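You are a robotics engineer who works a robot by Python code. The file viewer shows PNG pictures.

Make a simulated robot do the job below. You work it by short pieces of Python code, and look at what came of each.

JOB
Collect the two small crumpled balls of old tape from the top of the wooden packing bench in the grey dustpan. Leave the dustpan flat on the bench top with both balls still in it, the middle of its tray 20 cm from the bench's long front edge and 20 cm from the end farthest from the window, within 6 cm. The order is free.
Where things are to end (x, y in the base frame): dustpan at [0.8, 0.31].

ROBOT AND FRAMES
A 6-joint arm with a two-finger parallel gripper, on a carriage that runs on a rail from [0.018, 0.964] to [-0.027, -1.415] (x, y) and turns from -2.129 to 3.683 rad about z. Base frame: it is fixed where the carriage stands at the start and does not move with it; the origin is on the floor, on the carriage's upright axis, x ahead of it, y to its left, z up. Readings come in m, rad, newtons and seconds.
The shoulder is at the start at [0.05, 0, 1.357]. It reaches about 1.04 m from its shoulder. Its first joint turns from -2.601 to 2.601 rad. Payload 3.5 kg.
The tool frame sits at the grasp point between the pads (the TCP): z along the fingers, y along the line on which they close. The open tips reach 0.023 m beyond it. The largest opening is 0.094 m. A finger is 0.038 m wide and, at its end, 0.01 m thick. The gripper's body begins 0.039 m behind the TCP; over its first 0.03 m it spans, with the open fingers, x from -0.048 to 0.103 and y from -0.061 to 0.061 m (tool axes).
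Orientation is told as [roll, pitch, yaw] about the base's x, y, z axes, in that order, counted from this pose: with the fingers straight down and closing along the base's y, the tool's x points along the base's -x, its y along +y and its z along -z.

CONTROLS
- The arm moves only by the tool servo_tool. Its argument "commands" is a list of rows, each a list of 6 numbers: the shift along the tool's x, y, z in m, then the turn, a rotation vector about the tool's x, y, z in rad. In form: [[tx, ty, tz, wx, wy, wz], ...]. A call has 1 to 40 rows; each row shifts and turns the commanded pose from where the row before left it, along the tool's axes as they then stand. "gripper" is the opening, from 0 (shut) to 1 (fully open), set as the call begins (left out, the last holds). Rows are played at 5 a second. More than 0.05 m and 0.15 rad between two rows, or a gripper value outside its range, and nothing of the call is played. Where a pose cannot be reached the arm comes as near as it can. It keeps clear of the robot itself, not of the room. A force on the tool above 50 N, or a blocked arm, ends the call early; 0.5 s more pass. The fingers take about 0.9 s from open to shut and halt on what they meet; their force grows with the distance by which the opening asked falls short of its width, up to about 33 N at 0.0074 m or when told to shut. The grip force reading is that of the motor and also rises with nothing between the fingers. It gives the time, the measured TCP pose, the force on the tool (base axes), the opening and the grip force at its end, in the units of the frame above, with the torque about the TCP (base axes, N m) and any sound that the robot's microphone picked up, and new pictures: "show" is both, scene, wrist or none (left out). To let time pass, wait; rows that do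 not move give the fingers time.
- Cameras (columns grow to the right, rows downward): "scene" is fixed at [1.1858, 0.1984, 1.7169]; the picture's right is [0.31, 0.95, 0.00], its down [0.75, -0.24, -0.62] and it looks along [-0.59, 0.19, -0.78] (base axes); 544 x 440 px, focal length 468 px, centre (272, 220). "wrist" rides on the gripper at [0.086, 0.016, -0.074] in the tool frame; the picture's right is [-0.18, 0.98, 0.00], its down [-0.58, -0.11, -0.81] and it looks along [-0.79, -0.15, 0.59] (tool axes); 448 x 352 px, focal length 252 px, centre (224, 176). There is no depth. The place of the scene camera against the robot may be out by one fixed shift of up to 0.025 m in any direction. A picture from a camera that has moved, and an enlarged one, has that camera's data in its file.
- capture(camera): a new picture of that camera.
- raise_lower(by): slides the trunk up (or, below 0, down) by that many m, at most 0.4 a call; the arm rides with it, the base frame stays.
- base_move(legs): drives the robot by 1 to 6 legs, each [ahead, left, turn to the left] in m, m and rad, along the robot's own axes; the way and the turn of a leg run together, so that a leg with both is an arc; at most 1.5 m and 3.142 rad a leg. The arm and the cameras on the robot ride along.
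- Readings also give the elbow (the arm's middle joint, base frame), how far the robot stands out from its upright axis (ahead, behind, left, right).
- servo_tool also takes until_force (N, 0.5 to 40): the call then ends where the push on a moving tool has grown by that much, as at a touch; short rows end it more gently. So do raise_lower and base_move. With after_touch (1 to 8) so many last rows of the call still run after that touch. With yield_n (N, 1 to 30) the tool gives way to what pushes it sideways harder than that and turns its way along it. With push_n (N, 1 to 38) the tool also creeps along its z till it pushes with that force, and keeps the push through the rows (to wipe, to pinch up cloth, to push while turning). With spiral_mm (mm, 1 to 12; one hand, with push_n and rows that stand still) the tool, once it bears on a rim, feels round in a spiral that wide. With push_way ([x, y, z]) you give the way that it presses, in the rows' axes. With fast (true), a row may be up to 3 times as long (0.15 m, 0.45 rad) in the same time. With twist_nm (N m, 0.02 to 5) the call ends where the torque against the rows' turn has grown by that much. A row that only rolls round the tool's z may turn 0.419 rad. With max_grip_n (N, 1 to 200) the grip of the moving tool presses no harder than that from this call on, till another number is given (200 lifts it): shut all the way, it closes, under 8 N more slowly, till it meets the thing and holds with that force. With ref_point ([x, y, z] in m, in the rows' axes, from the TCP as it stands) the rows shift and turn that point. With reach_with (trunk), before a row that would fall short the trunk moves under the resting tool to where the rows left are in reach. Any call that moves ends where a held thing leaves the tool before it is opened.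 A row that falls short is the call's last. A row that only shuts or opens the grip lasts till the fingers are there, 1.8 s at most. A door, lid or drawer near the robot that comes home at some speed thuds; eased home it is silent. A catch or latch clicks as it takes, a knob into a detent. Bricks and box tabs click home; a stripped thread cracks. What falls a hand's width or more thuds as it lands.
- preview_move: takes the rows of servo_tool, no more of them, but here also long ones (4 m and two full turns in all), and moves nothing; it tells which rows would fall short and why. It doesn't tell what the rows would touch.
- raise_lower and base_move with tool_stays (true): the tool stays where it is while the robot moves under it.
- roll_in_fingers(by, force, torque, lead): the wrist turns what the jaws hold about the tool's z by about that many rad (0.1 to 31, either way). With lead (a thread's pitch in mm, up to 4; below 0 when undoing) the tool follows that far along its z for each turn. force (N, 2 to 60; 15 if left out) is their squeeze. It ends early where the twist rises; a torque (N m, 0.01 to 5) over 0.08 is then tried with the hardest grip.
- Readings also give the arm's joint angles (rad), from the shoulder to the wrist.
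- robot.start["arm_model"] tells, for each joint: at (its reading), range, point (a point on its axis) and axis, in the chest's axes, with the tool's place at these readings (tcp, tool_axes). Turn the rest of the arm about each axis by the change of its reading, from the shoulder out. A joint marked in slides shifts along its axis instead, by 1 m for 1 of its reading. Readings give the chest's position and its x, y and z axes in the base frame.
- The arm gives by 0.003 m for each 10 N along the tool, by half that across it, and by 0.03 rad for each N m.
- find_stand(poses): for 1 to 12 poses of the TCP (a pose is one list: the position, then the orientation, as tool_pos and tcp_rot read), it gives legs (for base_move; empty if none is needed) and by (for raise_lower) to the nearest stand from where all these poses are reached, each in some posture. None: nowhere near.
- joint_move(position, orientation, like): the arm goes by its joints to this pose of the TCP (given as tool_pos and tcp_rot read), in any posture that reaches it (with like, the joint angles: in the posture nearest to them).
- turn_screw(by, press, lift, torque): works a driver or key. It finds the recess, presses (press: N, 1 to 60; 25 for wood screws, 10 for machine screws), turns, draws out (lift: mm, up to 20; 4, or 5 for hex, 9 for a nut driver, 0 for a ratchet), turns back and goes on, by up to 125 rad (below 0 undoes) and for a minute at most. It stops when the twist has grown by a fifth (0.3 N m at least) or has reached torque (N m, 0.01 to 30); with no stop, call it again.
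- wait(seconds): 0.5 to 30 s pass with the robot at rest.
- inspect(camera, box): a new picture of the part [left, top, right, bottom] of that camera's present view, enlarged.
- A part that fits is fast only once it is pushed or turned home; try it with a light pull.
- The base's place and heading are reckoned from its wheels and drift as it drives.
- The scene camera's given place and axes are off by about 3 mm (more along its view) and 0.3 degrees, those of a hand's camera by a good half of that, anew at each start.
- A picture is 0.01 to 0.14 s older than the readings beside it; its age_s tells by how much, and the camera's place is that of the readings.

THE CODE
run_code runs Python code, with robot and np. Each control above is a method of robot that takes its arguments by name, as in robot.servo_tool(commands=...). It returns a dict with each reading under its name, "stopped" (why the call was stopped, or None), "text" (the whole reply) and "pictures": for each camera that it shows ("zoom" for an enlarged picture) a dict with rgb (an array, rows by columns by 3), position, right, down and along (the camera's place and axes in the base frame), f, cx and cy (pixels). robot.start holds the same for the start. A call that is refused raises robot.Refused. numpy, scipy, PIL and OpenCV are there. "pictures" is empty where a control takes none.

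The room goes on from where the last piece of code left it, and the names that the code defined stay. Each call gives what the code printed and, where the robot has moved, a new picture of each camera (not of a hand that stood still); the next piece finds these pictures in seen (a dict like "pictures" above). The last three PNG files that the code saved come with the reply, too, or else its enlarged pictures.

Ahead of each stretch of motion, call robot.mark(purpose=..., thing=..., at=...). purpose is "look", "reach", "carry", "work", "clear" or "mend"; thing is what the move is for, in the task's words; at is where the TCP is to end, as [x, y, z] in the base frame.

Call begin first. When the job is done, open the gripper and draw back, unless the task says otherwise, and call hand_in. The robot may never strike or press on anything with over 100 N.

Request:
begin()

```text
The code runs in /workdir/runs/start0.
t: 0.0
tool_pos: [0.597, 0.0302, 1.1843]
tcp_rot: [0.0, 0.0, 0.001]
ft_force: [-0.3, -0.6, -0.5]
wrist_torque: [-0.01, 0.0, -0.05]
opening: 0.0936
gripper_force: 0.0
joint angles: [-0.052, 0.0, 0.079, 0.07, 0.0, -1.571, 0.052]
elbow: [0.4994, 0.0239, 1.3574]
trunk travel left (down, up): [-0.882, 0.088]
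robot x, y, heading: [-0.0011, 0.0042, -0.004]
stands out: [0.646, 0.287, 1.176, 1.628]
chest position: [-0.0005, 0.0011, 1.3557]
chest axes: [[1.0, 0.0, 0.0], [0.0, 1.0, 0.0], [0.0, 0.0, 1.0]]
at 0 s; pictures: scene, wrist
```

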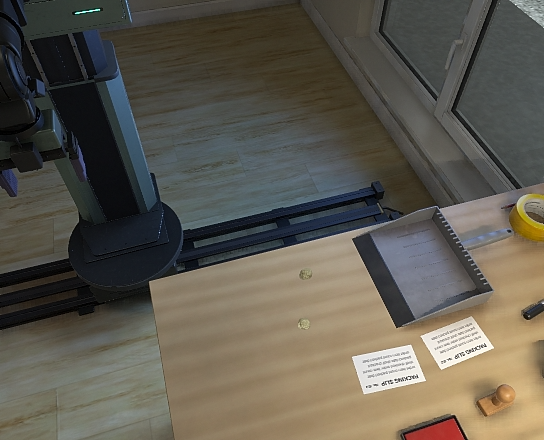

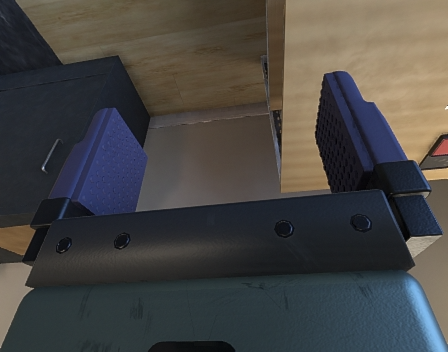

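```python
import json
for k,v in robot.start.items():
    if k!='pictures': print(k, v)
for k,v in robot.start['pictures'].items():
    print(k,{a:b for a,b in v.items() if a!='rgb'})
from PIL import Image
r=robot.capture(camera='scene')
im=r['pictures']['scene']['rgb']
Image.fromarray(im).resize((1088,880),Image.LANCZOS).save('s.png')
z=robot.inspect(camera='scene',box=[330,170,544,350])
Image.fromarray(z['pictures']['zoom']['rgb']).save('z1.png')
print({a:b for a,b in z['pictures']['zoom'].items() if a!='rgb'}, z['pictures']['zoom']['rgb'].shape)
z2=robot.inspect(camera='scene',box=[260,250,360,340])
Image.fromarray(z2['pictures']['zoom']['rgb']).save('z2.png')
```

```text
stopped None
text t: 0.0
tool_pos: [0.597, 0.0302, 1.1843]
tcp_rot: [0.0, 0.0, 0.001]
ft_force: [-0.3, -0.6, -0.5]
wrist_torque: [-0.01, 0.0, -0.05]
opening: 0.0936
gripper_force: 0.0
joint angles: [-0.052, 0.0, 0.079, 0.07, 0.0, -1.571, 0.052]
elbow: [0.4994, 0.0239, 1.3574]
trunk travel left (down, up): [-0.882, 0.088]
robot x, y, heading: [-0.0011, 0.0042, -0.004]
stands out: [0.646, 0.287, 1.176, 1.628]
chest position: [-0.0005, 0.0011, 1.3557]
chest axes: [[1.0, 0.0, 0.0], [0.0, 1.0, 0.0], [0.0, 0.0, 1.0]]
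t 0.0
tool_pos [0.597, 0.0302, 1.1843]
tcp_rot [0.0, 0.0, 0.001]
ft_force [-0.3, -0.6, -0.5]
wrist_torque [-0.01, 0.0, -0.05]
opening 0.0936
gripper_force 0.0
joint angles [-0.052, 0.0, 0.079, 0.07, 0.0, -1.571, 0.052]
elbow [0.4994, 0.0239, 1.3574]
trunk travel left (down, up) [-0.882, 0.088]
robot x, y, heading [-0.0011, 0.0042, -0.004]
stands out [0.646, 0.287, 1.176, 1.628]
chest position [-0.0005, 0.0011, 1.3557]
chest axes [[1.0, 0.0, 0.0], [0.0, 1.0, 0.0], [0.0, 0.0, 1.0]]
arm_model {'at': [-0.05306, 0.0, 0.07837, 0.06999, 0.0, -1.5708, 0.05306], 'range': [[-2.56563, 2.56563], [0.0, 0.0], [0.0, 0.24435], [0.0, 0.24435], [-2.86234, 2.86234], [-2.00713, 2.00713], [-3.00197, 3.00197]], 'point': [[0.05, 0.0, -0.11], [0.05, 0.0, 0.0], [0.4079, 0.019, 0.0], [0.4977, 0.0238, 0.0], [0.4977, 0.0238, 0.0], [0.5976, 0.0291, 0.0], [0.5976, 0.0291, -0.065]], 'axis': [[0.0, 0.0, -1.0], [0.0, 0.0, 0.0], [0.9986, 0.0531, 0.0], [0.9986, 0.0531, 0.0], [0.9986, 0.0531, 0.0], [0.0531, -0.9986, 0.0001], [0.0, -0.0001, -1.0]], 'slides': [False, False, True, True, False, False, False], 'tcp': [0.5976, 0.0291, -0.172], 'tool_axes': [[-1.0, -0.0001, 0.0], [-0.0001, 1.0, -0.0001], [0.0, -0.0001, -1.0]]}
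scene {'position': array([1.1858, 0.1984, 1.7169]), 'right': array([0.3086, 0.9512, 0.    ]), 'down': array([ 0.7462, -0.2421, -0.6202]), 'along': array([-0.5899,  0.1914, -0.7845]), 'f': 467.8, 'cx': 272.0, 'cy': 220.0, 'age_s': 0.122}
wrist {'position': array([0.5117, 0.0448, 1.2598]), 'right': array([ 1.841e-01,  9.829e-01, -3.000e-04]), 'down': array([ 0.5802, -0.1085,  0.8072]), 'along': array([ 0.7934, -0.1488, -0.5902]), 'f': 252.5, 'cx': 224.0, 'cy': 176.0, 'age_s': 0.119}
{'position': array([1.1858, 0.1984, 1.7169]), 'right': array([0.3086, 0.9512, 0.    ]), 'down': array([ 0.7462, -0.2421, -0.6202]), 'along': array([-0.5899,  0.1914, -0.7845]), 'f': 1143.6, 'cx': -120.9, 'cy': 122.2, 'age_s': 0.122} (440, 544, 3)
at 0 s; pictures: s.png, z1.png, z2.png
```

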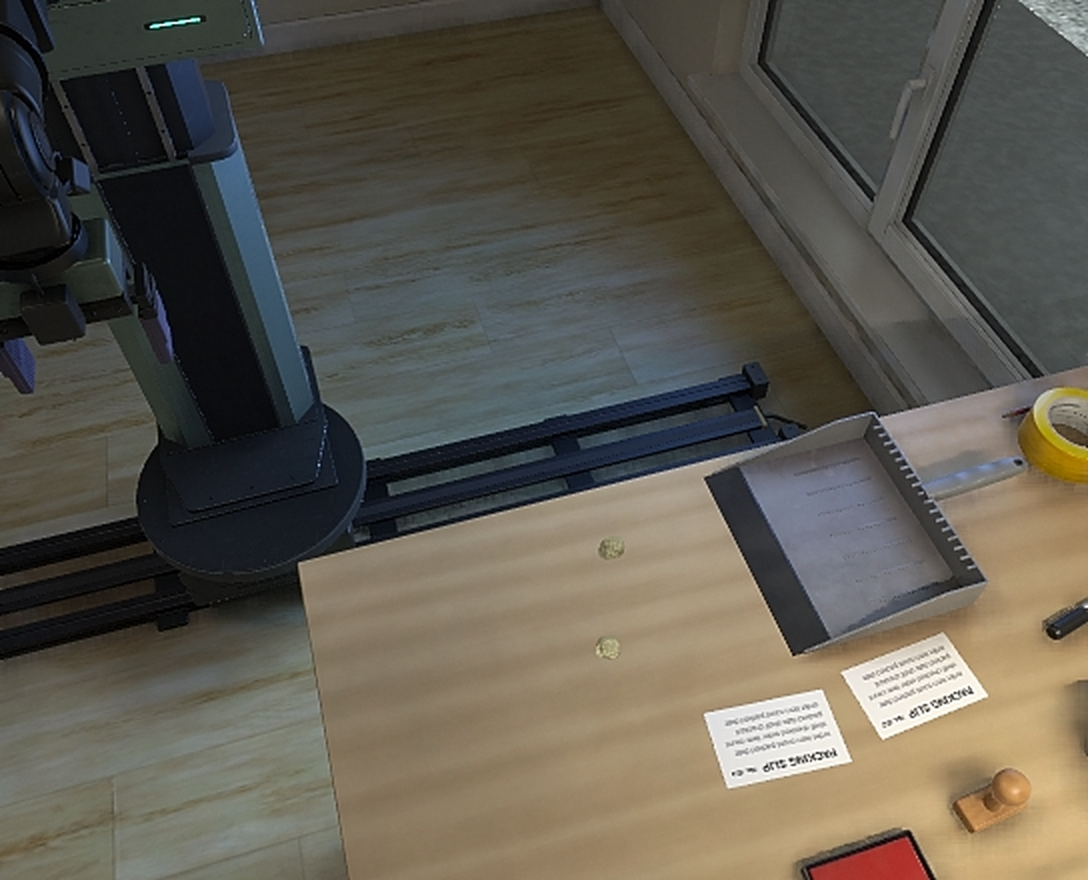

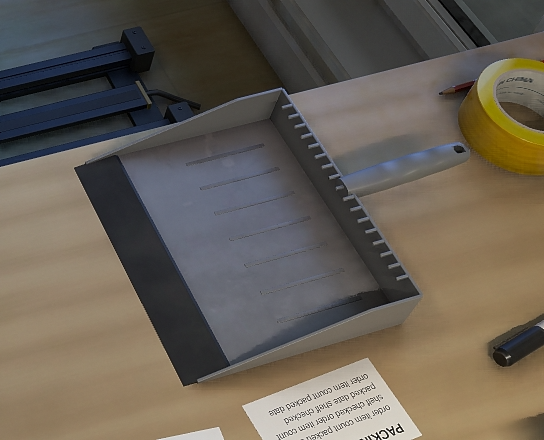

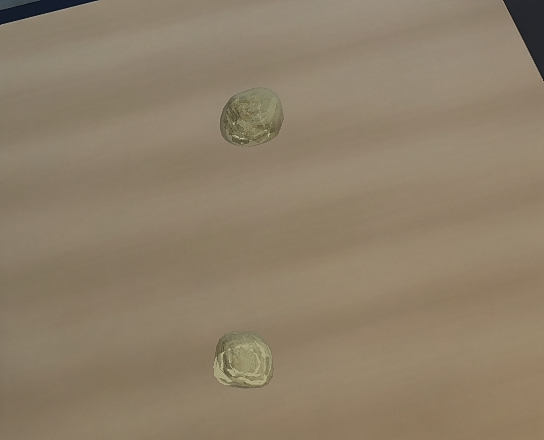

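```python
def ray(c,u,v):
    d=np.array(c['along'])+np.array(c['right'])*(u-c['cx'])/c['f']+np.array(c['down'])*(v-c['cy'])/c['f']
    return np.array(c['position']),d/np.linalg.norm(d)
def onz(c,u,v,z):
    p,d=ray(c,u,v); return p+d*(z-p[2])/d[2]
def proj(c,P):
    q=np.array(P)-np.array(c['position']); w=q@np.array(c['along'])
    return np.array([c['cx']+c['f']*(q@np.array(c['right']))/w, c['cy']+c['f']*(q@np.array(c['down']))/w])
def tri(obs):
    A=np.zeros((3,3));b=np.zeros(3)
    for c,u,v in obs:
        p,d=ray(c,u,v);M=np.eye(3)-np.outer(d,d);A+=M;b+=M@p
    X=np.linalg.solve(A,b)
    return X,[np.round(proj(c,X)-[u,v],1) for c,u,v in obs]
np.set_printoptions(precision=4,suppress=True)
S0=r['pictures']['scene'];Z1=z['pictures']['zoom'];Z2=z2['pictures']['zoom'];W0=robot.start['pictures']['wrist']
for H in (0.80,0.833,0.86):
    print('H',H)
    print('corner',onz(S0,149.5,281,H),'front edge',onz(S0,543,183,H),'end',onz(S0,174,439,H))
    print('balls',onz(Z2,251.5,117,H+.012),onz(Z2,243.5,360,H+.012))
    print('lip',onz(Z1,74,167,H),onz(Z1,183,386,H))
    print('back bottom',onz(Z1,271,119,H),onz(Z1,402,324,H))
    print('wrist end edge',onz(W0,286,5,H),onz(W0,281,191,H),onz(W0,440,181,H))
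z3=robot.inspect(camera='scene',box=[440,190,544,274]);Z3=z3['pictures']['zoom']
Image.fromarray(Z3['rgb']).resize((1088,880),Image.LANCZOS).save('z3.png')
Image.fromarray(Z1['rgb']).resize((1088,880),Image.LANCZOS).save('z1.png')
Image.fromarray(W0['rgb']).resize((896,704),Image.LANCZOS).save('w.png')
```

```text
H 0.8
corner [0.5782 0.1038 0.8   ] front edge [0.5997 1.1479 0.8   ] end [0.9254 0.095  0.8   ]
balls [0.6767 0.4439 0.812 ] [0.7899 0.3978 0.812 ]
lip [0.6098 0.5884 0.8   ] [0.8539 0.5823 0.8   ]
back bottom [0.6162 0.8052 0.8   ] [0.8605 0.797  0.8   ]
wrist end edge [0.6919 0.1119 0.8   ] [1.2488 0.1013 0.8   ] [1.282 0.597 0.8  ]
H 0.833
corner [0.6001 0.1072 0.833 ] front edge [0.6208 1.1137 0.833 ] end [0.9348 0.0987 0.833 ]
balls [0.6953 0.4349 0.845 ] [0.8043 0.3906 0.845 ]
lip [0.6305 0.5744 0.833 ] [0.8658 0.5684 0.833 ]
back bottom [0.6367 0.7834 0.833 ] [0.8722 0.7755 0.833 ]
wrist end edge [0.679  0.1071 0.833 ] [1.1959 0.0972 0.833 ] [1.2267 0.5573 0.833 ]
H 0.86
corner [0.618 0.11  0.86 ] front edge [0.638  1.0858 0.86  ] end [0.9425 0.1018 0.86  ]
balls [0.7105 0.4276 0.872 ] [0.8161 0.3846 0.872 ]
lip [0.6475 0.5629 0.86  ] [0.8756 0.5571 0.86  ]
back bottom [0.6535 0.7655 0.86  ] [0.8818 0.7578 0.86  ]
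wrist end edge [0.6684 0.1032 0.86  ] [1.1526 0.0939 0.86  ] [1.1815 0.5249 0.86  ]
at 0 s; pictures: z3.png, z1.png, w.png
```

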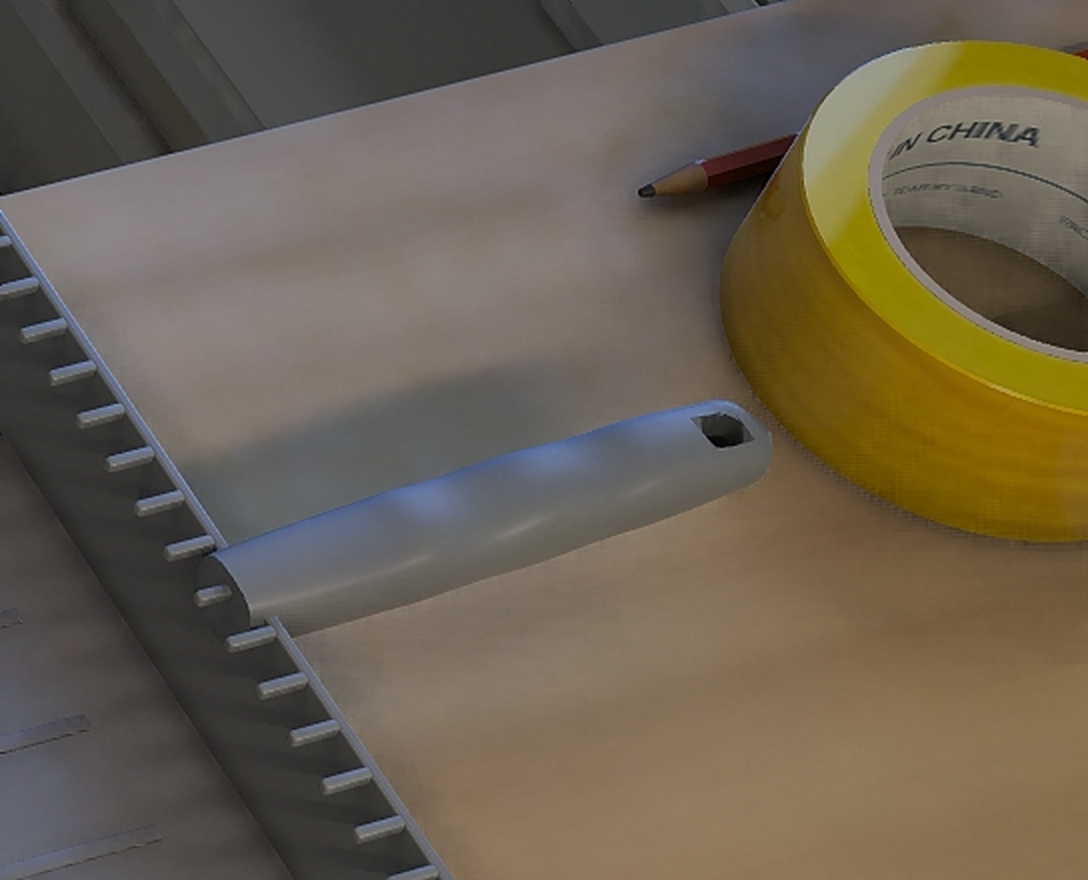

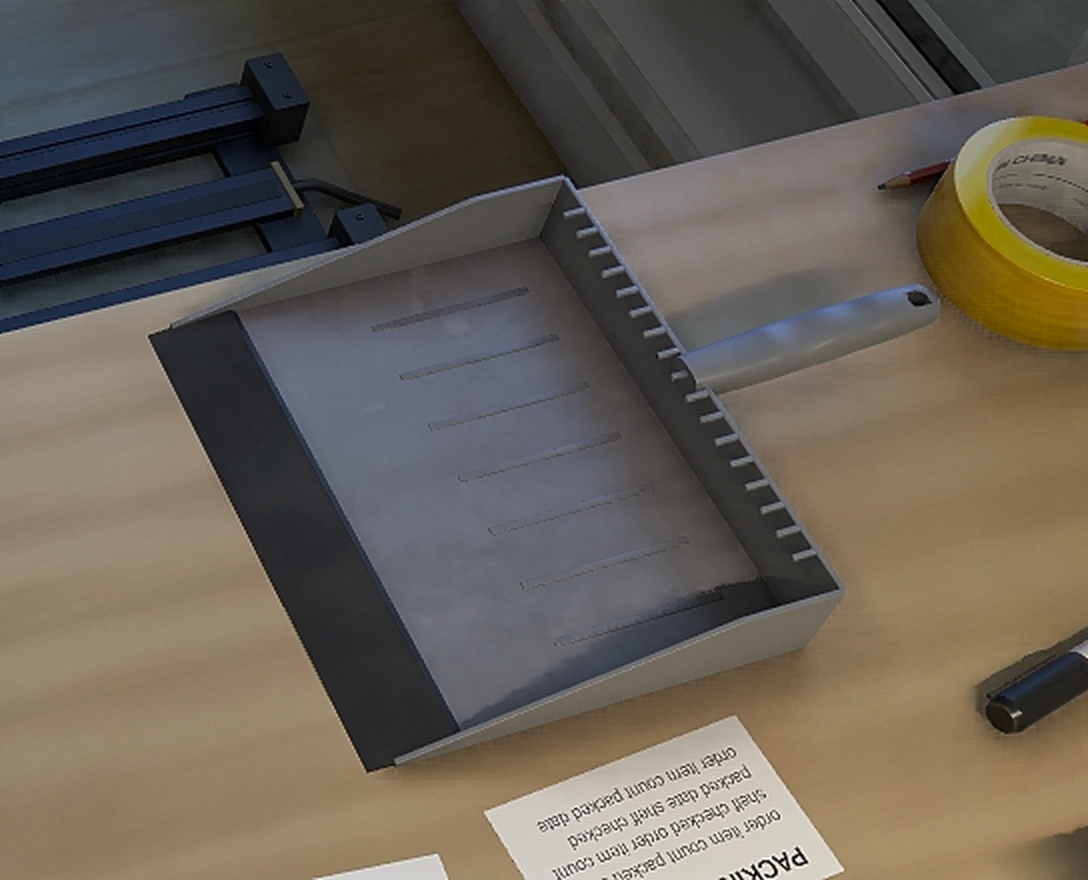

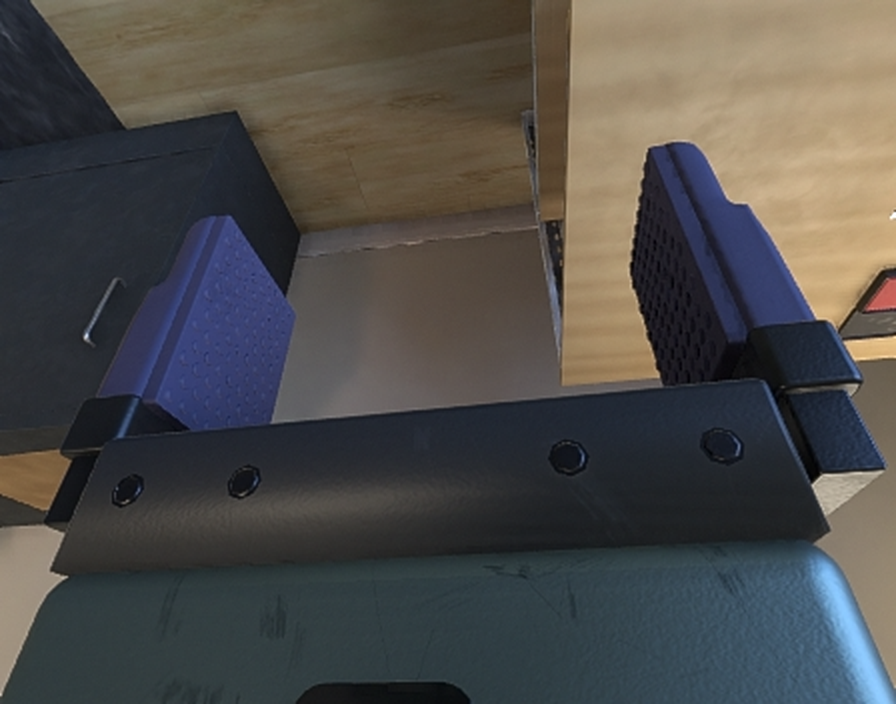

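```python
poses=[[0.695,0.435,0.86,0,0,0],[0.804,0.39,0.86,0,0,0],[0.78,0.70,0.86,0,0,0],[0.76,0.85,0.89,0,0,-1.59],[0.8,0.47,0.89,0,0,-1.59]]
print(robot.find_stand(poses=poses)['text'])
print(robot.preview_move(commands=[[-0.1,0,0.32,0,0,0]])['text'])
H=0.833
for n,p in dict(slipA=[(352,356),(411,345),(426,381),(364,394)],slipB=[(420,336),(472,316),(494,348),(441,370)]).items():
    print(n,[onz(S0,*q,H)[:2] for q in p])
for h in (0.05,0.06,0.07):
    print(h,onz(Z1,283,88.5,H+h),onz(Z1,421.5,295,H+h),onz(Z3,362,214,H+h),onz(Z3,115,288,H+h))
```

```text
legs: None
by: None
would fall short: row 1 (row 1: the arm can't take that pose from this posture; short by 0.334 m and 0.0 rad; no clear posture reaches the last pose from here; with reach_with the robot looks for a place from which the rows are in reach)
slipA [array([0.8925, 0.4583]), array([0.9078, 0.5792]), array([0.9808, 0.5715]), array([0.9667, 0.4495])]
slipB [array([0.8964, 0.6056]), array([0.8903, 0.73  ]), array([0.9642, 0.7325]), array([0.9708, 0.6095])]
0.05 [0.6385 0.7801 0.883 ] [0.8717 0.7738 0.883 ] [0.7515 0.8958 0.883 ] [0.7527 0.7744 0.883 ]
0.06 [0.645  0.7731 0.893 ] [0.8755 0.7669 0.893 ] [0.7567 0.8874 0.893 ] [0.7579 0.7675 0.893 ]
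0.07 [0.6516 0.7661 0.903 ] [0.8792 0.76   0.903 ] [0.7619 0.879  0.903 ] [0.7631 0.7606 0.903 ]
at 0 s; pictures: scene, wrist
```

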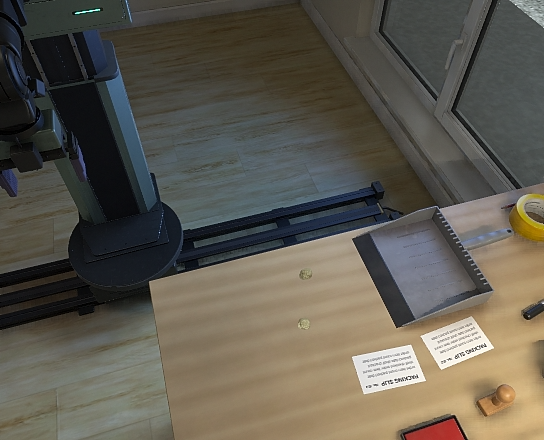

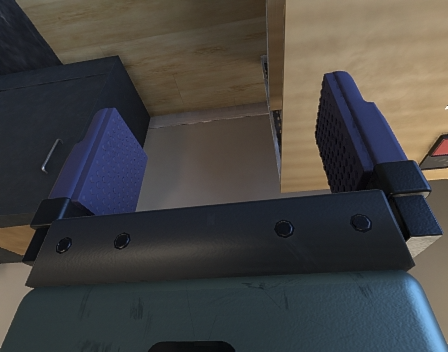

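```python
for c in ([-0.1,0,0,0,0,0],[-0.25,0,0,0,0,0],[-0.33,0,0,0,0,0],[-0.15,0.4,0,0,0,0],[0,0,0.01,0,0,0],[0,0,0.03,0,0,0],[0,0,0.05,0,0,0],[0,0,0.08,0,0,0],[0,0,0.12,0,0,0],[0,0,0.2,0,0,0],[0,0,-0.03,0,0,0],[0,0,-0.06,0,0,0],[0,0,0,0,0,1.6],[0,0,0,0,0,-1.6],[0,0,0,0.1,0,0],[0,0,0,0,0.2,0]):
    print(c,robot.preview_move(commands=[c])['text'])
for p in poses:
    print(p,robot.find_stand(poses=[p])['text'].replace('\n',' '))
print(robot.find_stand(poses=poses[:3])['text'],robot.find_stand(poses=poses[3:])['text'])
```

```text
[-0.1, 0, 0, 0, 0, 0] every row is in reach
[-0.25, 0, 0, 0, 0, 0] every row is in reach
[-0.33, 0, 0, 0, 0, 0] would fall short: row 1 (row 1: joint 2, 3 at its end (1 is at the shoulder); short by 0.007 m and 0.0 rad; no clear posture reaches the last pose from here; with reach_with the robot looks for a place from which the rows are in reach)
[-0.15, 0.4, 0, 0, 0, 0] every row is in reach
[0, 0, 0.01, 0, 0, 0] would fall short: row 1 (row 1: the arm can't take that pose from this posture; short by 0.01 m and 0.0 rad; no clear posture reaches the last pose from here; with reach_with the robot looks for a place from which the rows are in reach)
[0, 0, 0.03, 0, 0, 0] would fall short: row 1 (row 1: the arm can't take that pose from this posture; short by 0.029 m and 0.0 rad; no clear posture reaches the last pose from here; with reach_with the robot looks for a place from which the rows are in reach)
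[0, 0, 0.05, 0, 0, 0] would fall short: row 1 (row 1: the arm can't take that pose from this posture; short by 0.049 m and 0.0 rad; the last pose is in reach with the trunk moved by -0.05 m; with reach_with the robot looks for a place from which the rows are in reach)
[0, 0, 0.08, 0, 0, 0] would fall short: row 1 (row 1: the arm can't take that pose from this posture; short by 0.079 m and 0.0 rad; no clear posture reaches the last pose from here; with reach_with the robot looks for a place from which the rows are in reach)
[0, 0, 0.12, 0, 0, 0] would fall short: row 1 (row 1: the arm can't take that pose from this posture; short by 0.119 m and 0.0 rad; no clear posture reaches the last pose from here; with reach_with the robot looks for a place from which the rows are in reach)
[0, 0, 0.2, 0, 0, 0] would fall short: row 1 (row 1: the arm can't take that pose from this posture; short by 0.199 m and 0.0 rad; the last pose is in reach with the trunk moved by -0.2 m; with reach_with the robot looks for a place from which the rows are in reach)
[0, 0, -0.03, 0, 0, 0] would fall short: row 1 (row 1: the arm can't take that pose from this posture; short by 0.031 m and 0.0 rad; no clear posture reaches the last pose from here; with reach_with the robot looks for a place from which the rows are in reach)
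[0, 0, -0.06, 0, 0, 0] would fall short: row 1 (row 1: the arm can't take that pose from this posture; short by 0.061 m and 0.0 rad; no clear posture reaches the last pose from here; with reach_with the robot looks for a place from which the rows are in reach)
[0, 0, 0, 0, 0, 1.6] every row is in reach
[0, 0, 0, 0, 0, -1.6] every row is in reach
[0, 0, 0, 0.1, 0, 0] every row is in reach
[0, 0, 0, 0, 0.2, 0] would fall short: row 1 (row 1: the arm can't take that pose from this posture; short by 0.002 m and 0.052 rad; no clear posture reaches the last pose from here; it does with the tool turned by [0.0, -0.262, 0.0] rad about the base axes; with reach_with the robot looks for a place from which the rows are in reach)
[0.695, 0.435, 0.86, 0, 0, 0] legs: None by: None
[0.804, 0.39, 0.86, 0, 0, 0] legs: None by: None
[0.78, 0.7, 0.86, 0, 0, 0] legs: None by: None
[0.76, 0.85, 0.89, 0, 0, -1.59] legs: None by: None
[0.8, 0.47, 0.89, 0, 0, -1.59] legs: None by: None
legs: None
by: None legs: None
by: None
at 0 s; pictures: scene, wrist
```

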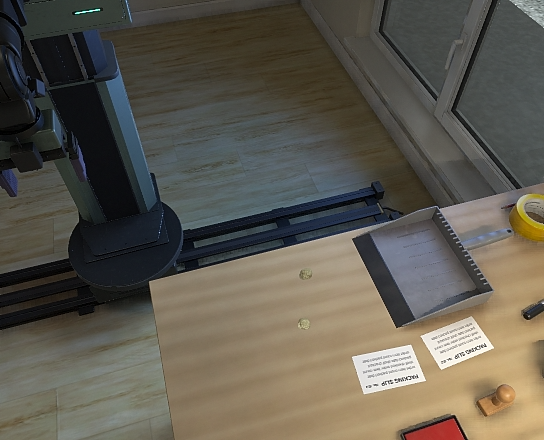

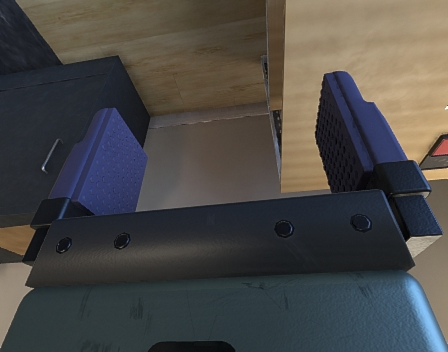

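```python
robot.mark(purpose='reach',thing='first ball of old tape',at=[0.695,0.435,0.86])
o=robot.base_move(legs=[[0.008,0.42,0]])
print(o['text'])
```

```text
t: 2.7
tool_pos: [0.6062, 0.438, 1.1841]
tcp_rot: [-0.001, 0.0, -0.013]
ft_force: [-0.4, -0.2, -0.4]
wrist_torque: [-0.01, 0.03, -0.01]
opening: 0.0936
gripper_force: 0.0
joint angles: [-0.052, 0.0, 0.079, 0.07, 0.0, -1.571, 0.052]
elbow: [0.5067, 0.435, 1.356]
trunk travel left (down, up): [-0.882, 0.088]
robot x, y, heading: [0.0076, 0.4166, -0.012]
stands out: [0.646, 0.287, 0.758, 2.043]
chest position: [0.0082, 0.4156, 1.3555]
chest axes: [[0.9999, -0.0132, -0.0001], [0.0132, 0.9999, 0.0002], [0.0001, -0.0002, 1.0]]
at 3 s; pictures: scene, wrist
```

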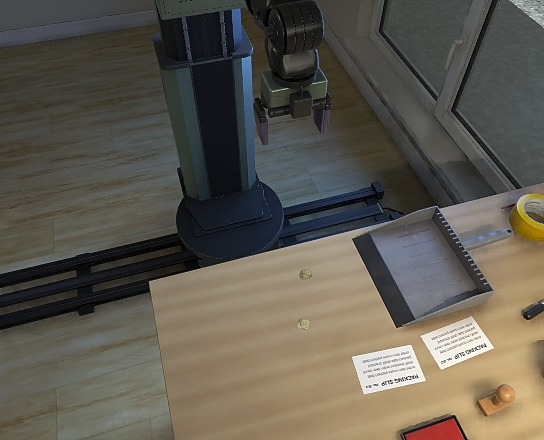

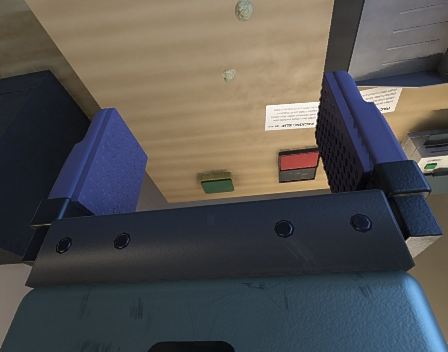

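```python
W1=seen['wrist'];S1=seen['scene']
def zoom(cam,box,name=None,s=2):
    Z=robot.inspect(camera=cam,box=box)['pictures']['zoom']
    if name:
        h,w=Z['rgb'].shape[:2]
        Image.fromarray(Z['rgb']).resize((w*s,h*s),Image.LANCZOS).save(name)
    return Z
WZ1=zoom('wrist',[190,0,370,141],'a.png')
WZ2=zoom('wrist',[300,0,448,116],'b.png')
SZ=zoom('scene',[240,70,345,155],'c.png')
print(tri([(W1,244,9.5),(Z2,251.5,117)]),tri([(W1,229,75),(Z2,243.5,360)]))
T=np.array(o['tool_pos'])
for sy in(-1,1):
    for sx in (-1,1):
        print(sx,sy,2*proj(SZ,T+[sx*0.019,sy*0.0468,-0.023]))
```

```text
(array([0.6821, 0.4475, 0.8193]), [array([-3.6, -0.5]), array([12.3, -0.9])]) (array([0.7913, 0.4035, 0.8118]), [array([-2.9, -0.4]), array([13.6, -0.6])])
-1 -1 [323.963  681.4364]
1 -1 [394.4211 828.0227]
-1 1 [835.079  569.8903]
1 1 [917.9468 710.2364]
at 3 s; pictures: a.png, b.png, c.png
```

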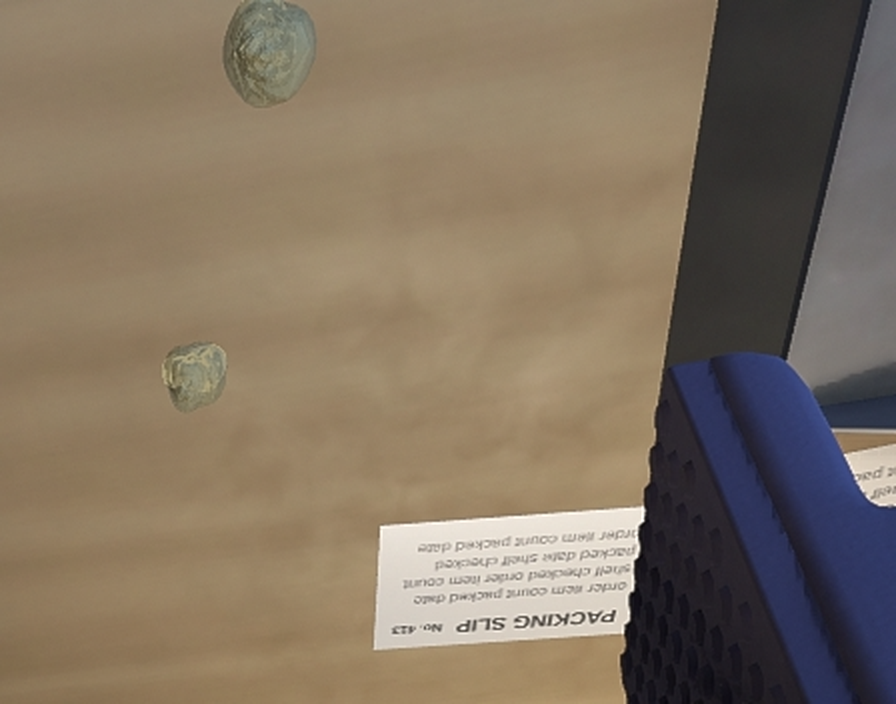

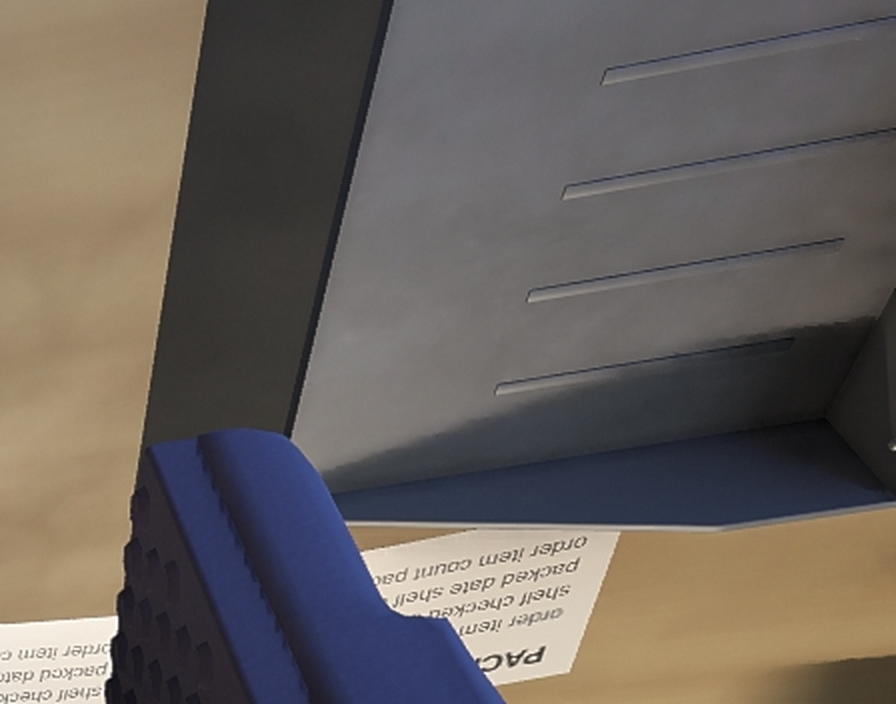

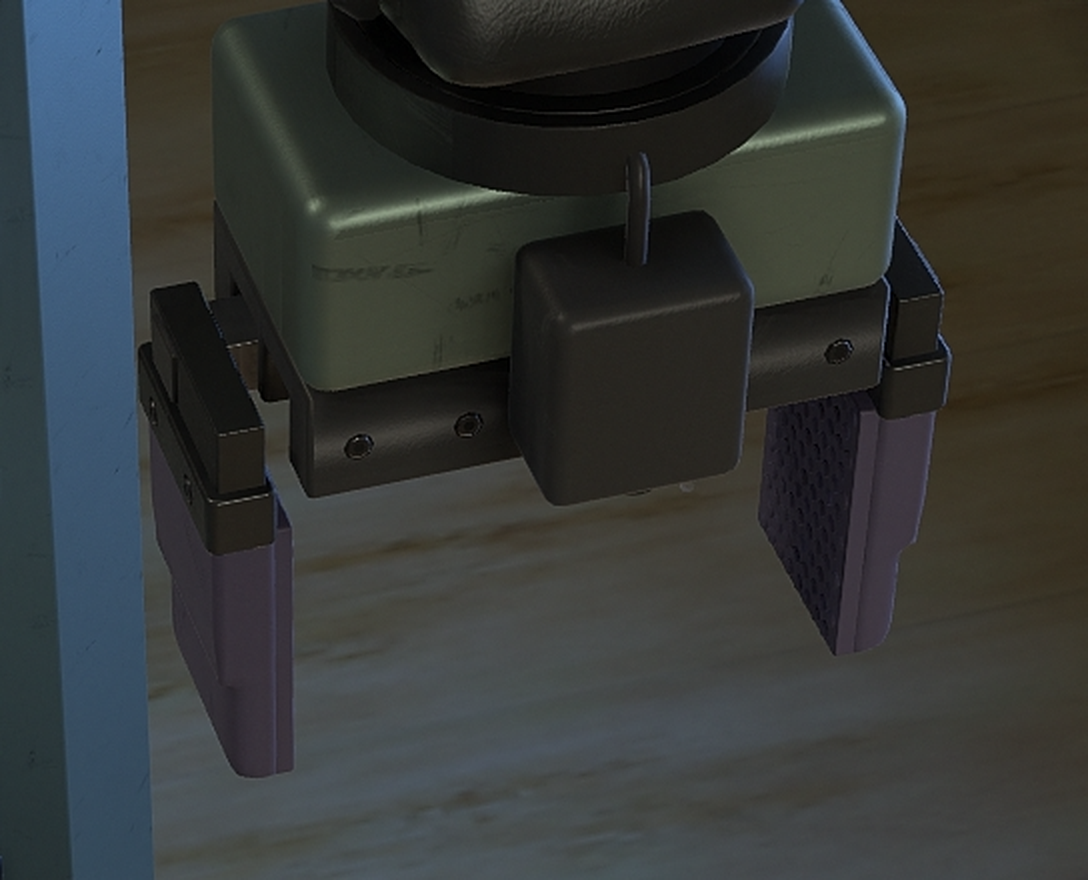

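```python
from scipy.optimize import least_squares
from scipy.spatial.transform import Rotation as Rot
R0=np.diag([-1.,1,-1])
def Rof(rpy): return Rot.from_euler('xyz',rpy).as_matrix()@R0
Rt=Rof(o['tcp_rot'])
known=[(T+Rt@[-0.019,-0.0468,0.023],SZ,294/2,770/2),(T+Rt@[-0.019,0.0468,0.023],SZ,836/2,654/2),(T+Rt@[0.019,0.0468,0.023],SZ,759/2,522/2)]
pairs={'b1':[(WZ1,269/2,52/2),(Z2,251.5,117)],'b2':[(WZ1,97,187.5),(Z2,243.5,360)],
'sA1':[(WZ1,190,263),(S0,352,356.5)],'sA2':[(WZ1,186.5,325),(S0,364,394)],'sB':[(WZ2,285.5,336.5),(S0,494,348)],
'r1':[(WZ2,248.5,195),(Z1,278,320.5)],'r2':[(WZ2,264.5,148),(Z1,261,293)],'r3':[(WZ2,282,96),(Z1,245,265.5)],'r4':[(WZ2,301.5,38),(Z1,229.5,239.5)],
'r5':[(WZ2,396.5,171.5),(Z1,361,297.5)],'r6':[(WZ2,421.5,122),(Z1,343.5,270)]}
def isscene(c): return abs(c['position'][2]-1.7169)<1e-3
def adj(c,x):
    if not isscene(c): return c
    M=Rot.from_rotvec(x[3:6]).as_matrix()
    d={k:v for k,v in c.items()}
    d['position']=c['position']+x[:3]
    for k in('right','down','along'): d[k]=M@c[k]
    return d
def fit():
    names=list(pairs)
    def res(x):
        e=list(x[:3]/0.02)+list(x[3:6]/[0.005,0.005,0.01])
        for P,c,u,v in known: e+=list((proj(adj(c,x),P)-[u,v])/c['f']/0.002)
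        for i,n in enumerate(names):
            P=x[7+3*i:10+3*i]
            for c,u,v in pairs[n]: e+=list((proj(adj(c,x),P)-[u,v])/c['f']/0.002)
            if n[0]=='s': e.append((P[2]-x[6])/0.001)
            if n[0]=='r': e.append((P[2]-x[6]-0.003)/0.002)
            if n[0]=='b': e.append((P[2]-x[6]-0.011)/0.003)
        return e
    x0=np.r_[np.zeros(6),0.83,np.concatenate([tri(pairs[n])[0] for n in names])]
    s=least_squares(res,x0)
    print(s.cost,s.x[:7])
    return s.x[:7],{n:s.x[7+3*i:10+3*i] for i,n in enumerate(names)}
X,P=fit()
for n in P: print(n,P[n])
print('corner',onz(adj(S0,X),149.5,281,X[6]))
```

```text
3.323465481760665 [ 0.0102  0.01   -0.0063 -0.0003  0.0005 -0.0028  0.796 ]
b1 [0.6893 0.4528 0.8084]
b2 [0.7986 0.4083 0.8048]
sA1 [0.8938 0.4763 0.796 ]
sA2 [0.9697 0.4679 0.796 ]
sB [0.9673 0.7628 0.7959]
r1 [0.837  0.7002 0.7994]
r2 [0.8068 0.7009 0.799 ]
r3 [0.7765 0.7014 0.799 ]
r4 [0.7464 0.702  0.7988]
r5 [0.8388 0.7855 0.7989]
r6 [0.8085 0.7865 0.7989]
corner [0.5891 0.1155 0.796 ]
at 3 s; pictures: none, as the robot has not moved
```

```python
cur=o
def plan(start_p,start_rpy,pos,rpy,v=0.2,w=0.6,nmin=2):
    p0=np.array(start_p,float);Ra=Rof(start_rpy);Rb=Rof(rpy);p1=np.array(pos,float)
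    rv=Rot.from_matrix(Ra.T@Rb).as_rotvec()
    n=int(max(nmin,np.ceil(1.5*np.linalg.norm(p1-p0)/(v*0.2)),np.ceil(1.5*np.linalg.norm(rv)/(w*0.2))))
    rows=[];pp=p0;Rp=Ra
    for i in range(1,n+1):
        s=i/n;s=3*s*s-2*s**3
        pi=p0+s*(p1-p0);Ri=Ra@Rot.from_rotvec(s*rv).as_matrix()
        rows.append([float(a) for a in np.r_[Rp.T@(pi-pp),Rot.from_matrix(Rp.T@Ri).as_rotvec()]]);pp=pi;Rp=Ri
    return rows
def brief(q):
    print({k:q.get(k) for k in('t','tool_pos','tcp_rot','ft_force','wrist_torque','opening','gripper_force','stopped')})
    for l in q['text'].split('\n'):
        if l.split(':')[0] not in ('t','tool_pos','tcp_rot','ft_force','wrist_torque','opening','gripper_force','joint angles','elbow','trunk travel left (down, up)','robot x, y, heading','stands out','chest position','chest axes'): print('  ',l)
def goxy(x,y,rpy=None,v=0.22,w=0.7,nmin=2,**kw):
    global cur
    if rpy is None: rpy=[0,0,cur['tcp_rot'][2]]
    rows=plan(cur['tool_pos'],cur['tcp_rot'],[x,y,cur['tool_pos'][2]],rpy,v,w,nmin)
    cur=robot.servo_tool(commands=rows,**kw);brief(cur);return cur
def goz(z,**kw):
    global cur
    cur=robot.raise_lower(by=float(z-cur['tool_pos'][2]),**kw);brief(cur);return cur
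def grip(g,n=1,**kw):
    global cur
    cur=robot.servo_tool(commands=[[0]*6]*n,gripper=g,**kw);brief(cur);return cur
robot.mark(purpose='reach',thing='first ball of old tape',at=[0.689,0.453,0.823])
goxy(0.689,0.453,gripper=0.62)
goz(0.885)
```

```text
{'t': 3.8, 'tool_pos': [0.688, 0.454, 1.1847], 'tcp_rot': [0.0, 0.001, -0.012], 'ft_force': [-0.1, 0.3, -0.9], 'wrist_torque': [-0.02, -0.03, 0.02], 'opening': 0.0581, 'gripper_force': 0.0, 'stopped': None}
   joints allow a turn about the tool's z of: [2.793, -2.967]
{'t': 7.5, 'tool_pos': [0.6878, 0.454, 0.8842], 'tcp_rot': [0.001, 0.0, -0.015], 'ft_force': [0.2, -0.4, 0.1], 'wrist_torque': [-0.04, 0.01, 0.03], 'opening': 0.0581, 'gripper_force': 0.1, 'stopped': None}
at 8 s; pictures: scene, wrist
```

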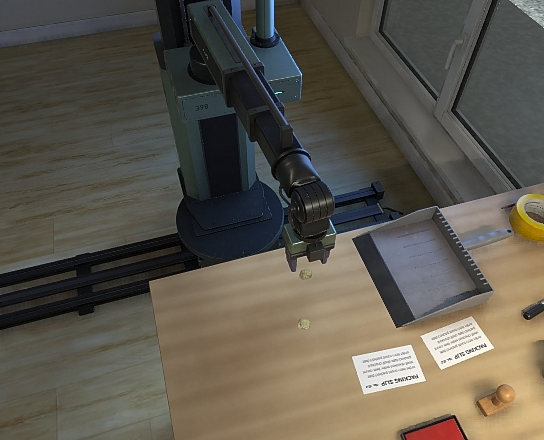

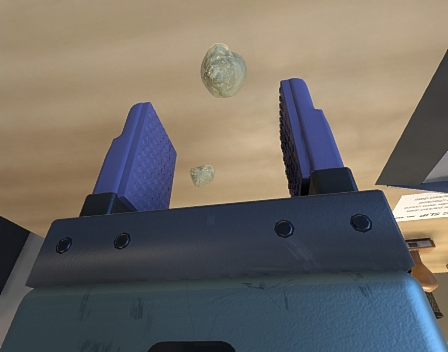

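```python
W2=seen['wrist']
print(tri([(W2,223.5,70.5),(WZ1,134.5,26)]),tri([(W2,202.5,175.5),(WZ1,97,187.5)]),tri([(W2,402,195.5),(WZ1,190,263)]))
pairs['b1'].append((W2,223.5,70.5));pairs['b2'].append((W2,202.5,175.5));pairs['sA1'].append((W2,402,195.5))
pairs['slip']=[(W2,375,184.5),(Z1,183.5,386)]
X,P=fit()
for n in P: print(n,P[n])
SZ2=zoom('scene',[265,220,355,293],'c.png')
T=np.array(cur['tool_pos']);Rt=Rof(cur['tcp_rot'])
for sy in(-1,1):
    for sx in (-1,1):
        print(sx,sy,2*proj(adj(SZ2,X),T+Rt@[sx*0.019,sy*0.029,0.023]))
```

```text
(array([0.6888, 0.4525, 0.8096]), [array([0.4, 0.1]), array([-0.3, -0.2])]) (array([0.7961, 0.4087, 0.8085]), [array([-0.3, -0.1]), array([0.4, 0.1])]) (array([0.7485, 0.5017, 0.9165]), [array([-67.5,  69.6]), array([ 47.2, -71.8])])
8594.434440744835 [-0.0457  0.0485 -0.0632  0.0075 -0.0013  0.0265  0.8328]
b1 [0.6761 0.4548 0.8321]
b2 [0.7789 0.4145 0.8245]
sA1 [0.833  0.5675 0.8376]
sA2 [0.9326 0.471  0.8339]
sB [0.9274 0.7377 0.8348]
r1 [0.8096 0.6799 0.8388]
r2 [0.7822 0.6805 0.8381]
r3 [0.7547 0.681  0.8378]
r4 [0.7272 0.6816 0.8373]
r5 [0.8102 0.7567 0.8393]
r6 [0.7828 0.7577 0.839 ]
slip [0.8249 0.5732 0.8246]
-1 -1 [344.0118 784.7951]
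1 -1 [276.05   592.1612]
-1 1 [683.2809 702.8516]
1 1 [607.8886 514.2209]
at 8 s; pictures: c.png
```

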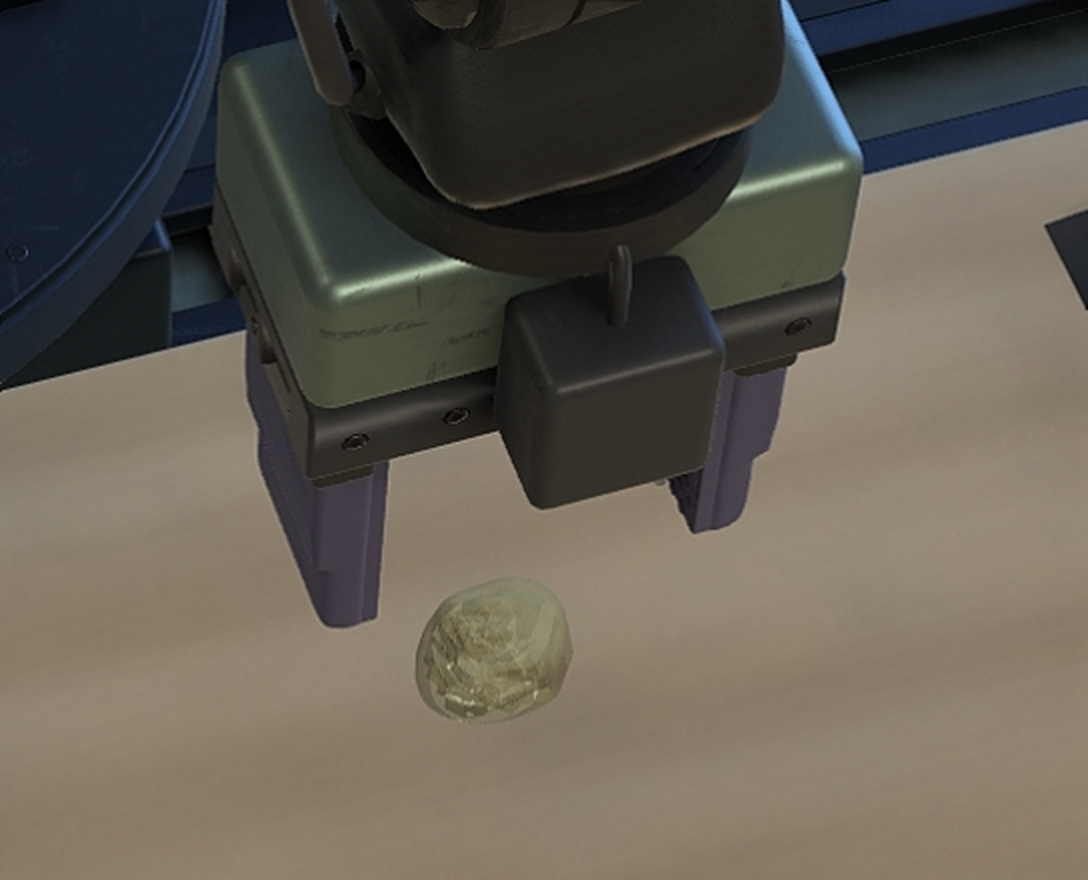

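```python
pairs['sA1'].pop()
pairs['sB0']=[(W2,402,195.5),(S0,420.5,336.3)]
known+=[(T+Rt@[-0.019,-0.029,0.023],SZ2,378/2,620/2),(T+Rt@[-0.019,0.029,0.023],SZ2,694/2,533/2)]
X,P=fit()
for n in P: print(n,P[n])
```

```text
4.887950951077534 [ 0.0085  0.0105 -0.0082 -0.      0.0005 -0.0031  0.7971]
b1 [0.6888 0.4523 0.8094]
b2 [0.798  0.4084 0.807 ]
sA1 [0.893  0.4763 0.7971]
sA2 [0.9686 0.4678 0.7971]
sB [0.9663 0.7621 0.797 ]
r1 [0.8363 0.6997 0.8004]
r2 [0.8062 0.7004 0.8   ]
r3 [0.776  0.7009 0.8   ]
r4 [0.7459 0.7015 0.7997]
r5 [0.8381 0.7848 0.7999]
r6 [0.8079 0.7858 0.7998]
slip [0.8657 0.5912 0.7972]
sB0 [0.8977 0.6299 0.7971]
at 8 s; pictures: none, as the robot has not moved
```

```python
H=0.797
goz(0.8245,until_force=6)
grip(0.0,max_grip_n=8)
```

```text
{'t': 11.7, 'tool_pos': [0.6888, 0.4534, 0.8244], 'tcp_rot': [0.0, 0.001, -0.012], 'ft_force': [0.5, 0.1, -0.1], 'wrist_torque': [0.02, 0.03, 0.0], 'opening': 0.0581, 'gripper_force': 0.0, 'stopped': None}
{'t': 14.1, 'tool_pos': [0.6888, 0.4534, 0.8245], 'tcp_rot': [0.0, 0.001, -0.012], 'ft_force': [0.8, -0.5, 0.1], 'wrist_torque': [-0.01, -0.01, -0.02], 'opening': 0.0316, 'gripper_force': 8.7, 'stopped': None}
   mean force: [0.17, 0.09, -0.18]
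   joints allow a turn about the tool's z of: [2.793, -2.967]
at 14 s; pictures: scene, wrist
```

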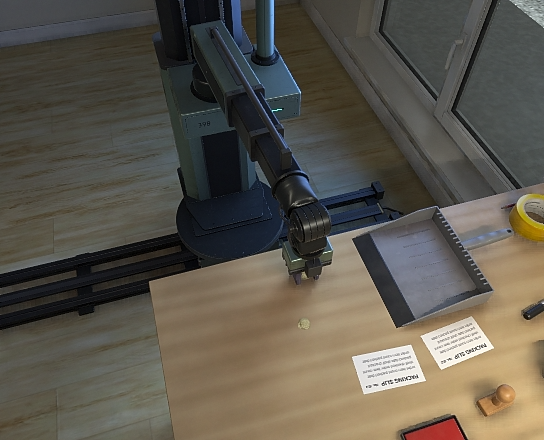

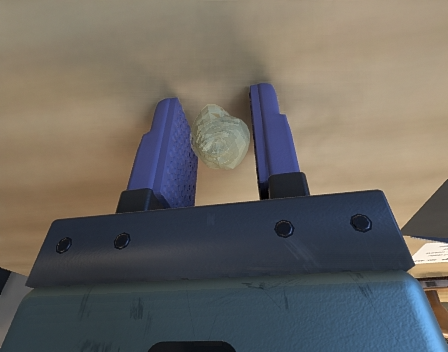

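```python
q=robot.inspect(camera='wrist',box=[140,70,310,204]);print(q['text'])
WZ3=q['pictures']['zoom'];Image.fromarray(WZ3['rgb']).resize((896,704),Image.LANCZOS).save('a.png')
SZ3=zoom('scene',[265,230,355,303],'c.png')
```

```text
2.63 times; it has an f, cx and cy of its own
at 14 s; pictures: a.png, c.png
```

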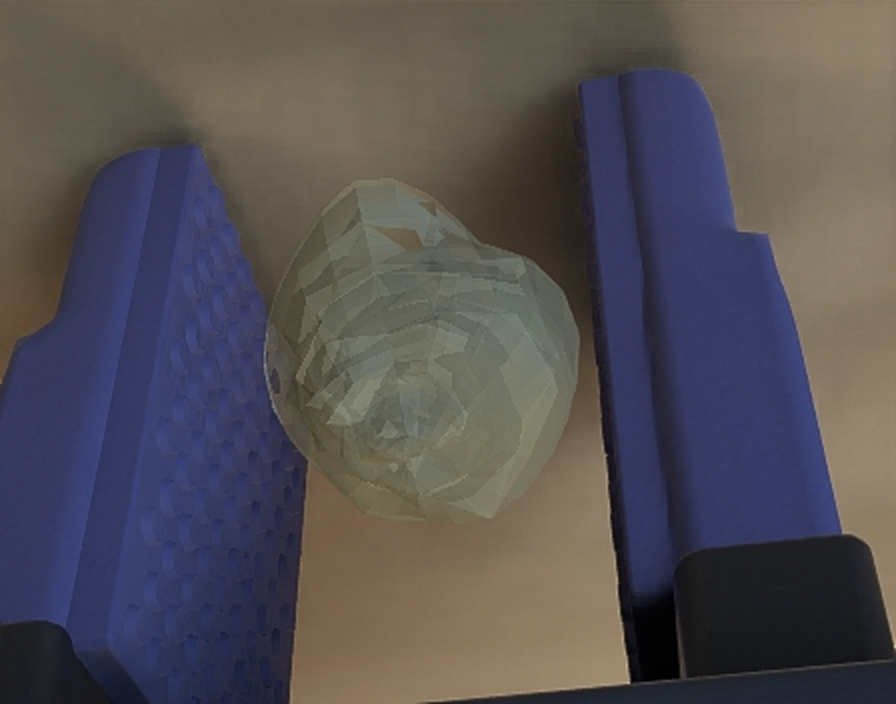

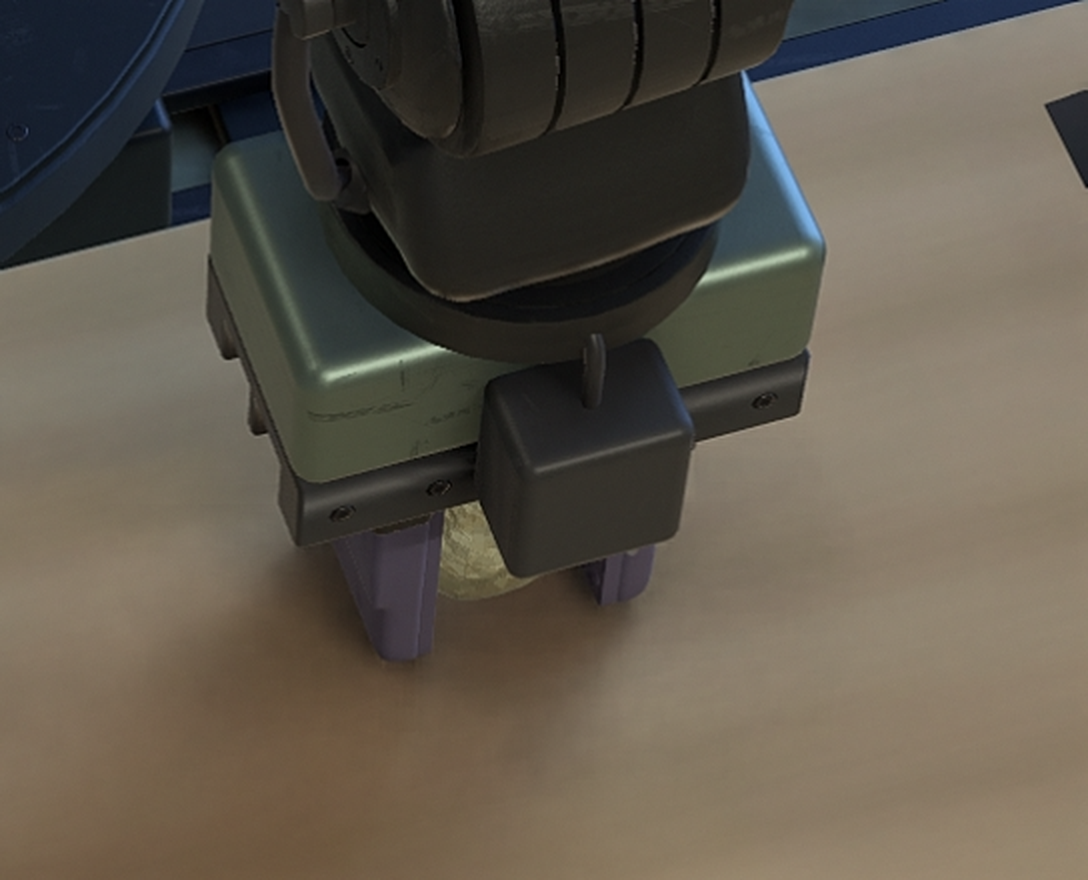

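```python
Z1a=adj(Z1,X);Z3a=adj(Z3,X)
print('lip',onz(Z1a,74,167,H),onz(Z1a,183.5,386,H),'back',onz(Z1a,271,119,H+.002),onz(Z1a,402,324,H))
for h in (0.045,0.05,0.055): print(h,onz(Z1a,283,88.5,H+h),onz(Z1a,421.5,295,H+h))
robot.mark(purpose='carry',thing='first ball of old tape',at=[0.731,0.745,0.829])
goz(0.855)
```

```text
lip [0.6221 0.5986 0.797 ] [0.8651 0.5921 0.797 ] back [0.6305 0.8129 0.799 ] [0.8722 0.8052 0.797 ]
0.045 [0.6267 0.8154 0.842 ] [0.8692 0.808  0.842 ]
0.05 [0.63   0.8119 0.847 ] [0.8711 0.8046 0.847 ]
0.055 [0.6333 0.8084 0.852 ] [0.873  0.8011 0.852 ]
{'t': 15.0, 'tool_pos': [0.6887, 0.4548, 0.8569], 'tcp_rot': [0.0, 0.001, -0.012], 'ft_force': [0.4, -0.1, -0.3], 'wrist_torque': [0.01, 0.0, 0.03], 'opening': 0.0316, 'gripper_force': 8.5, 'stopped': None}
at 15 s; pictures: scene, wrist
```

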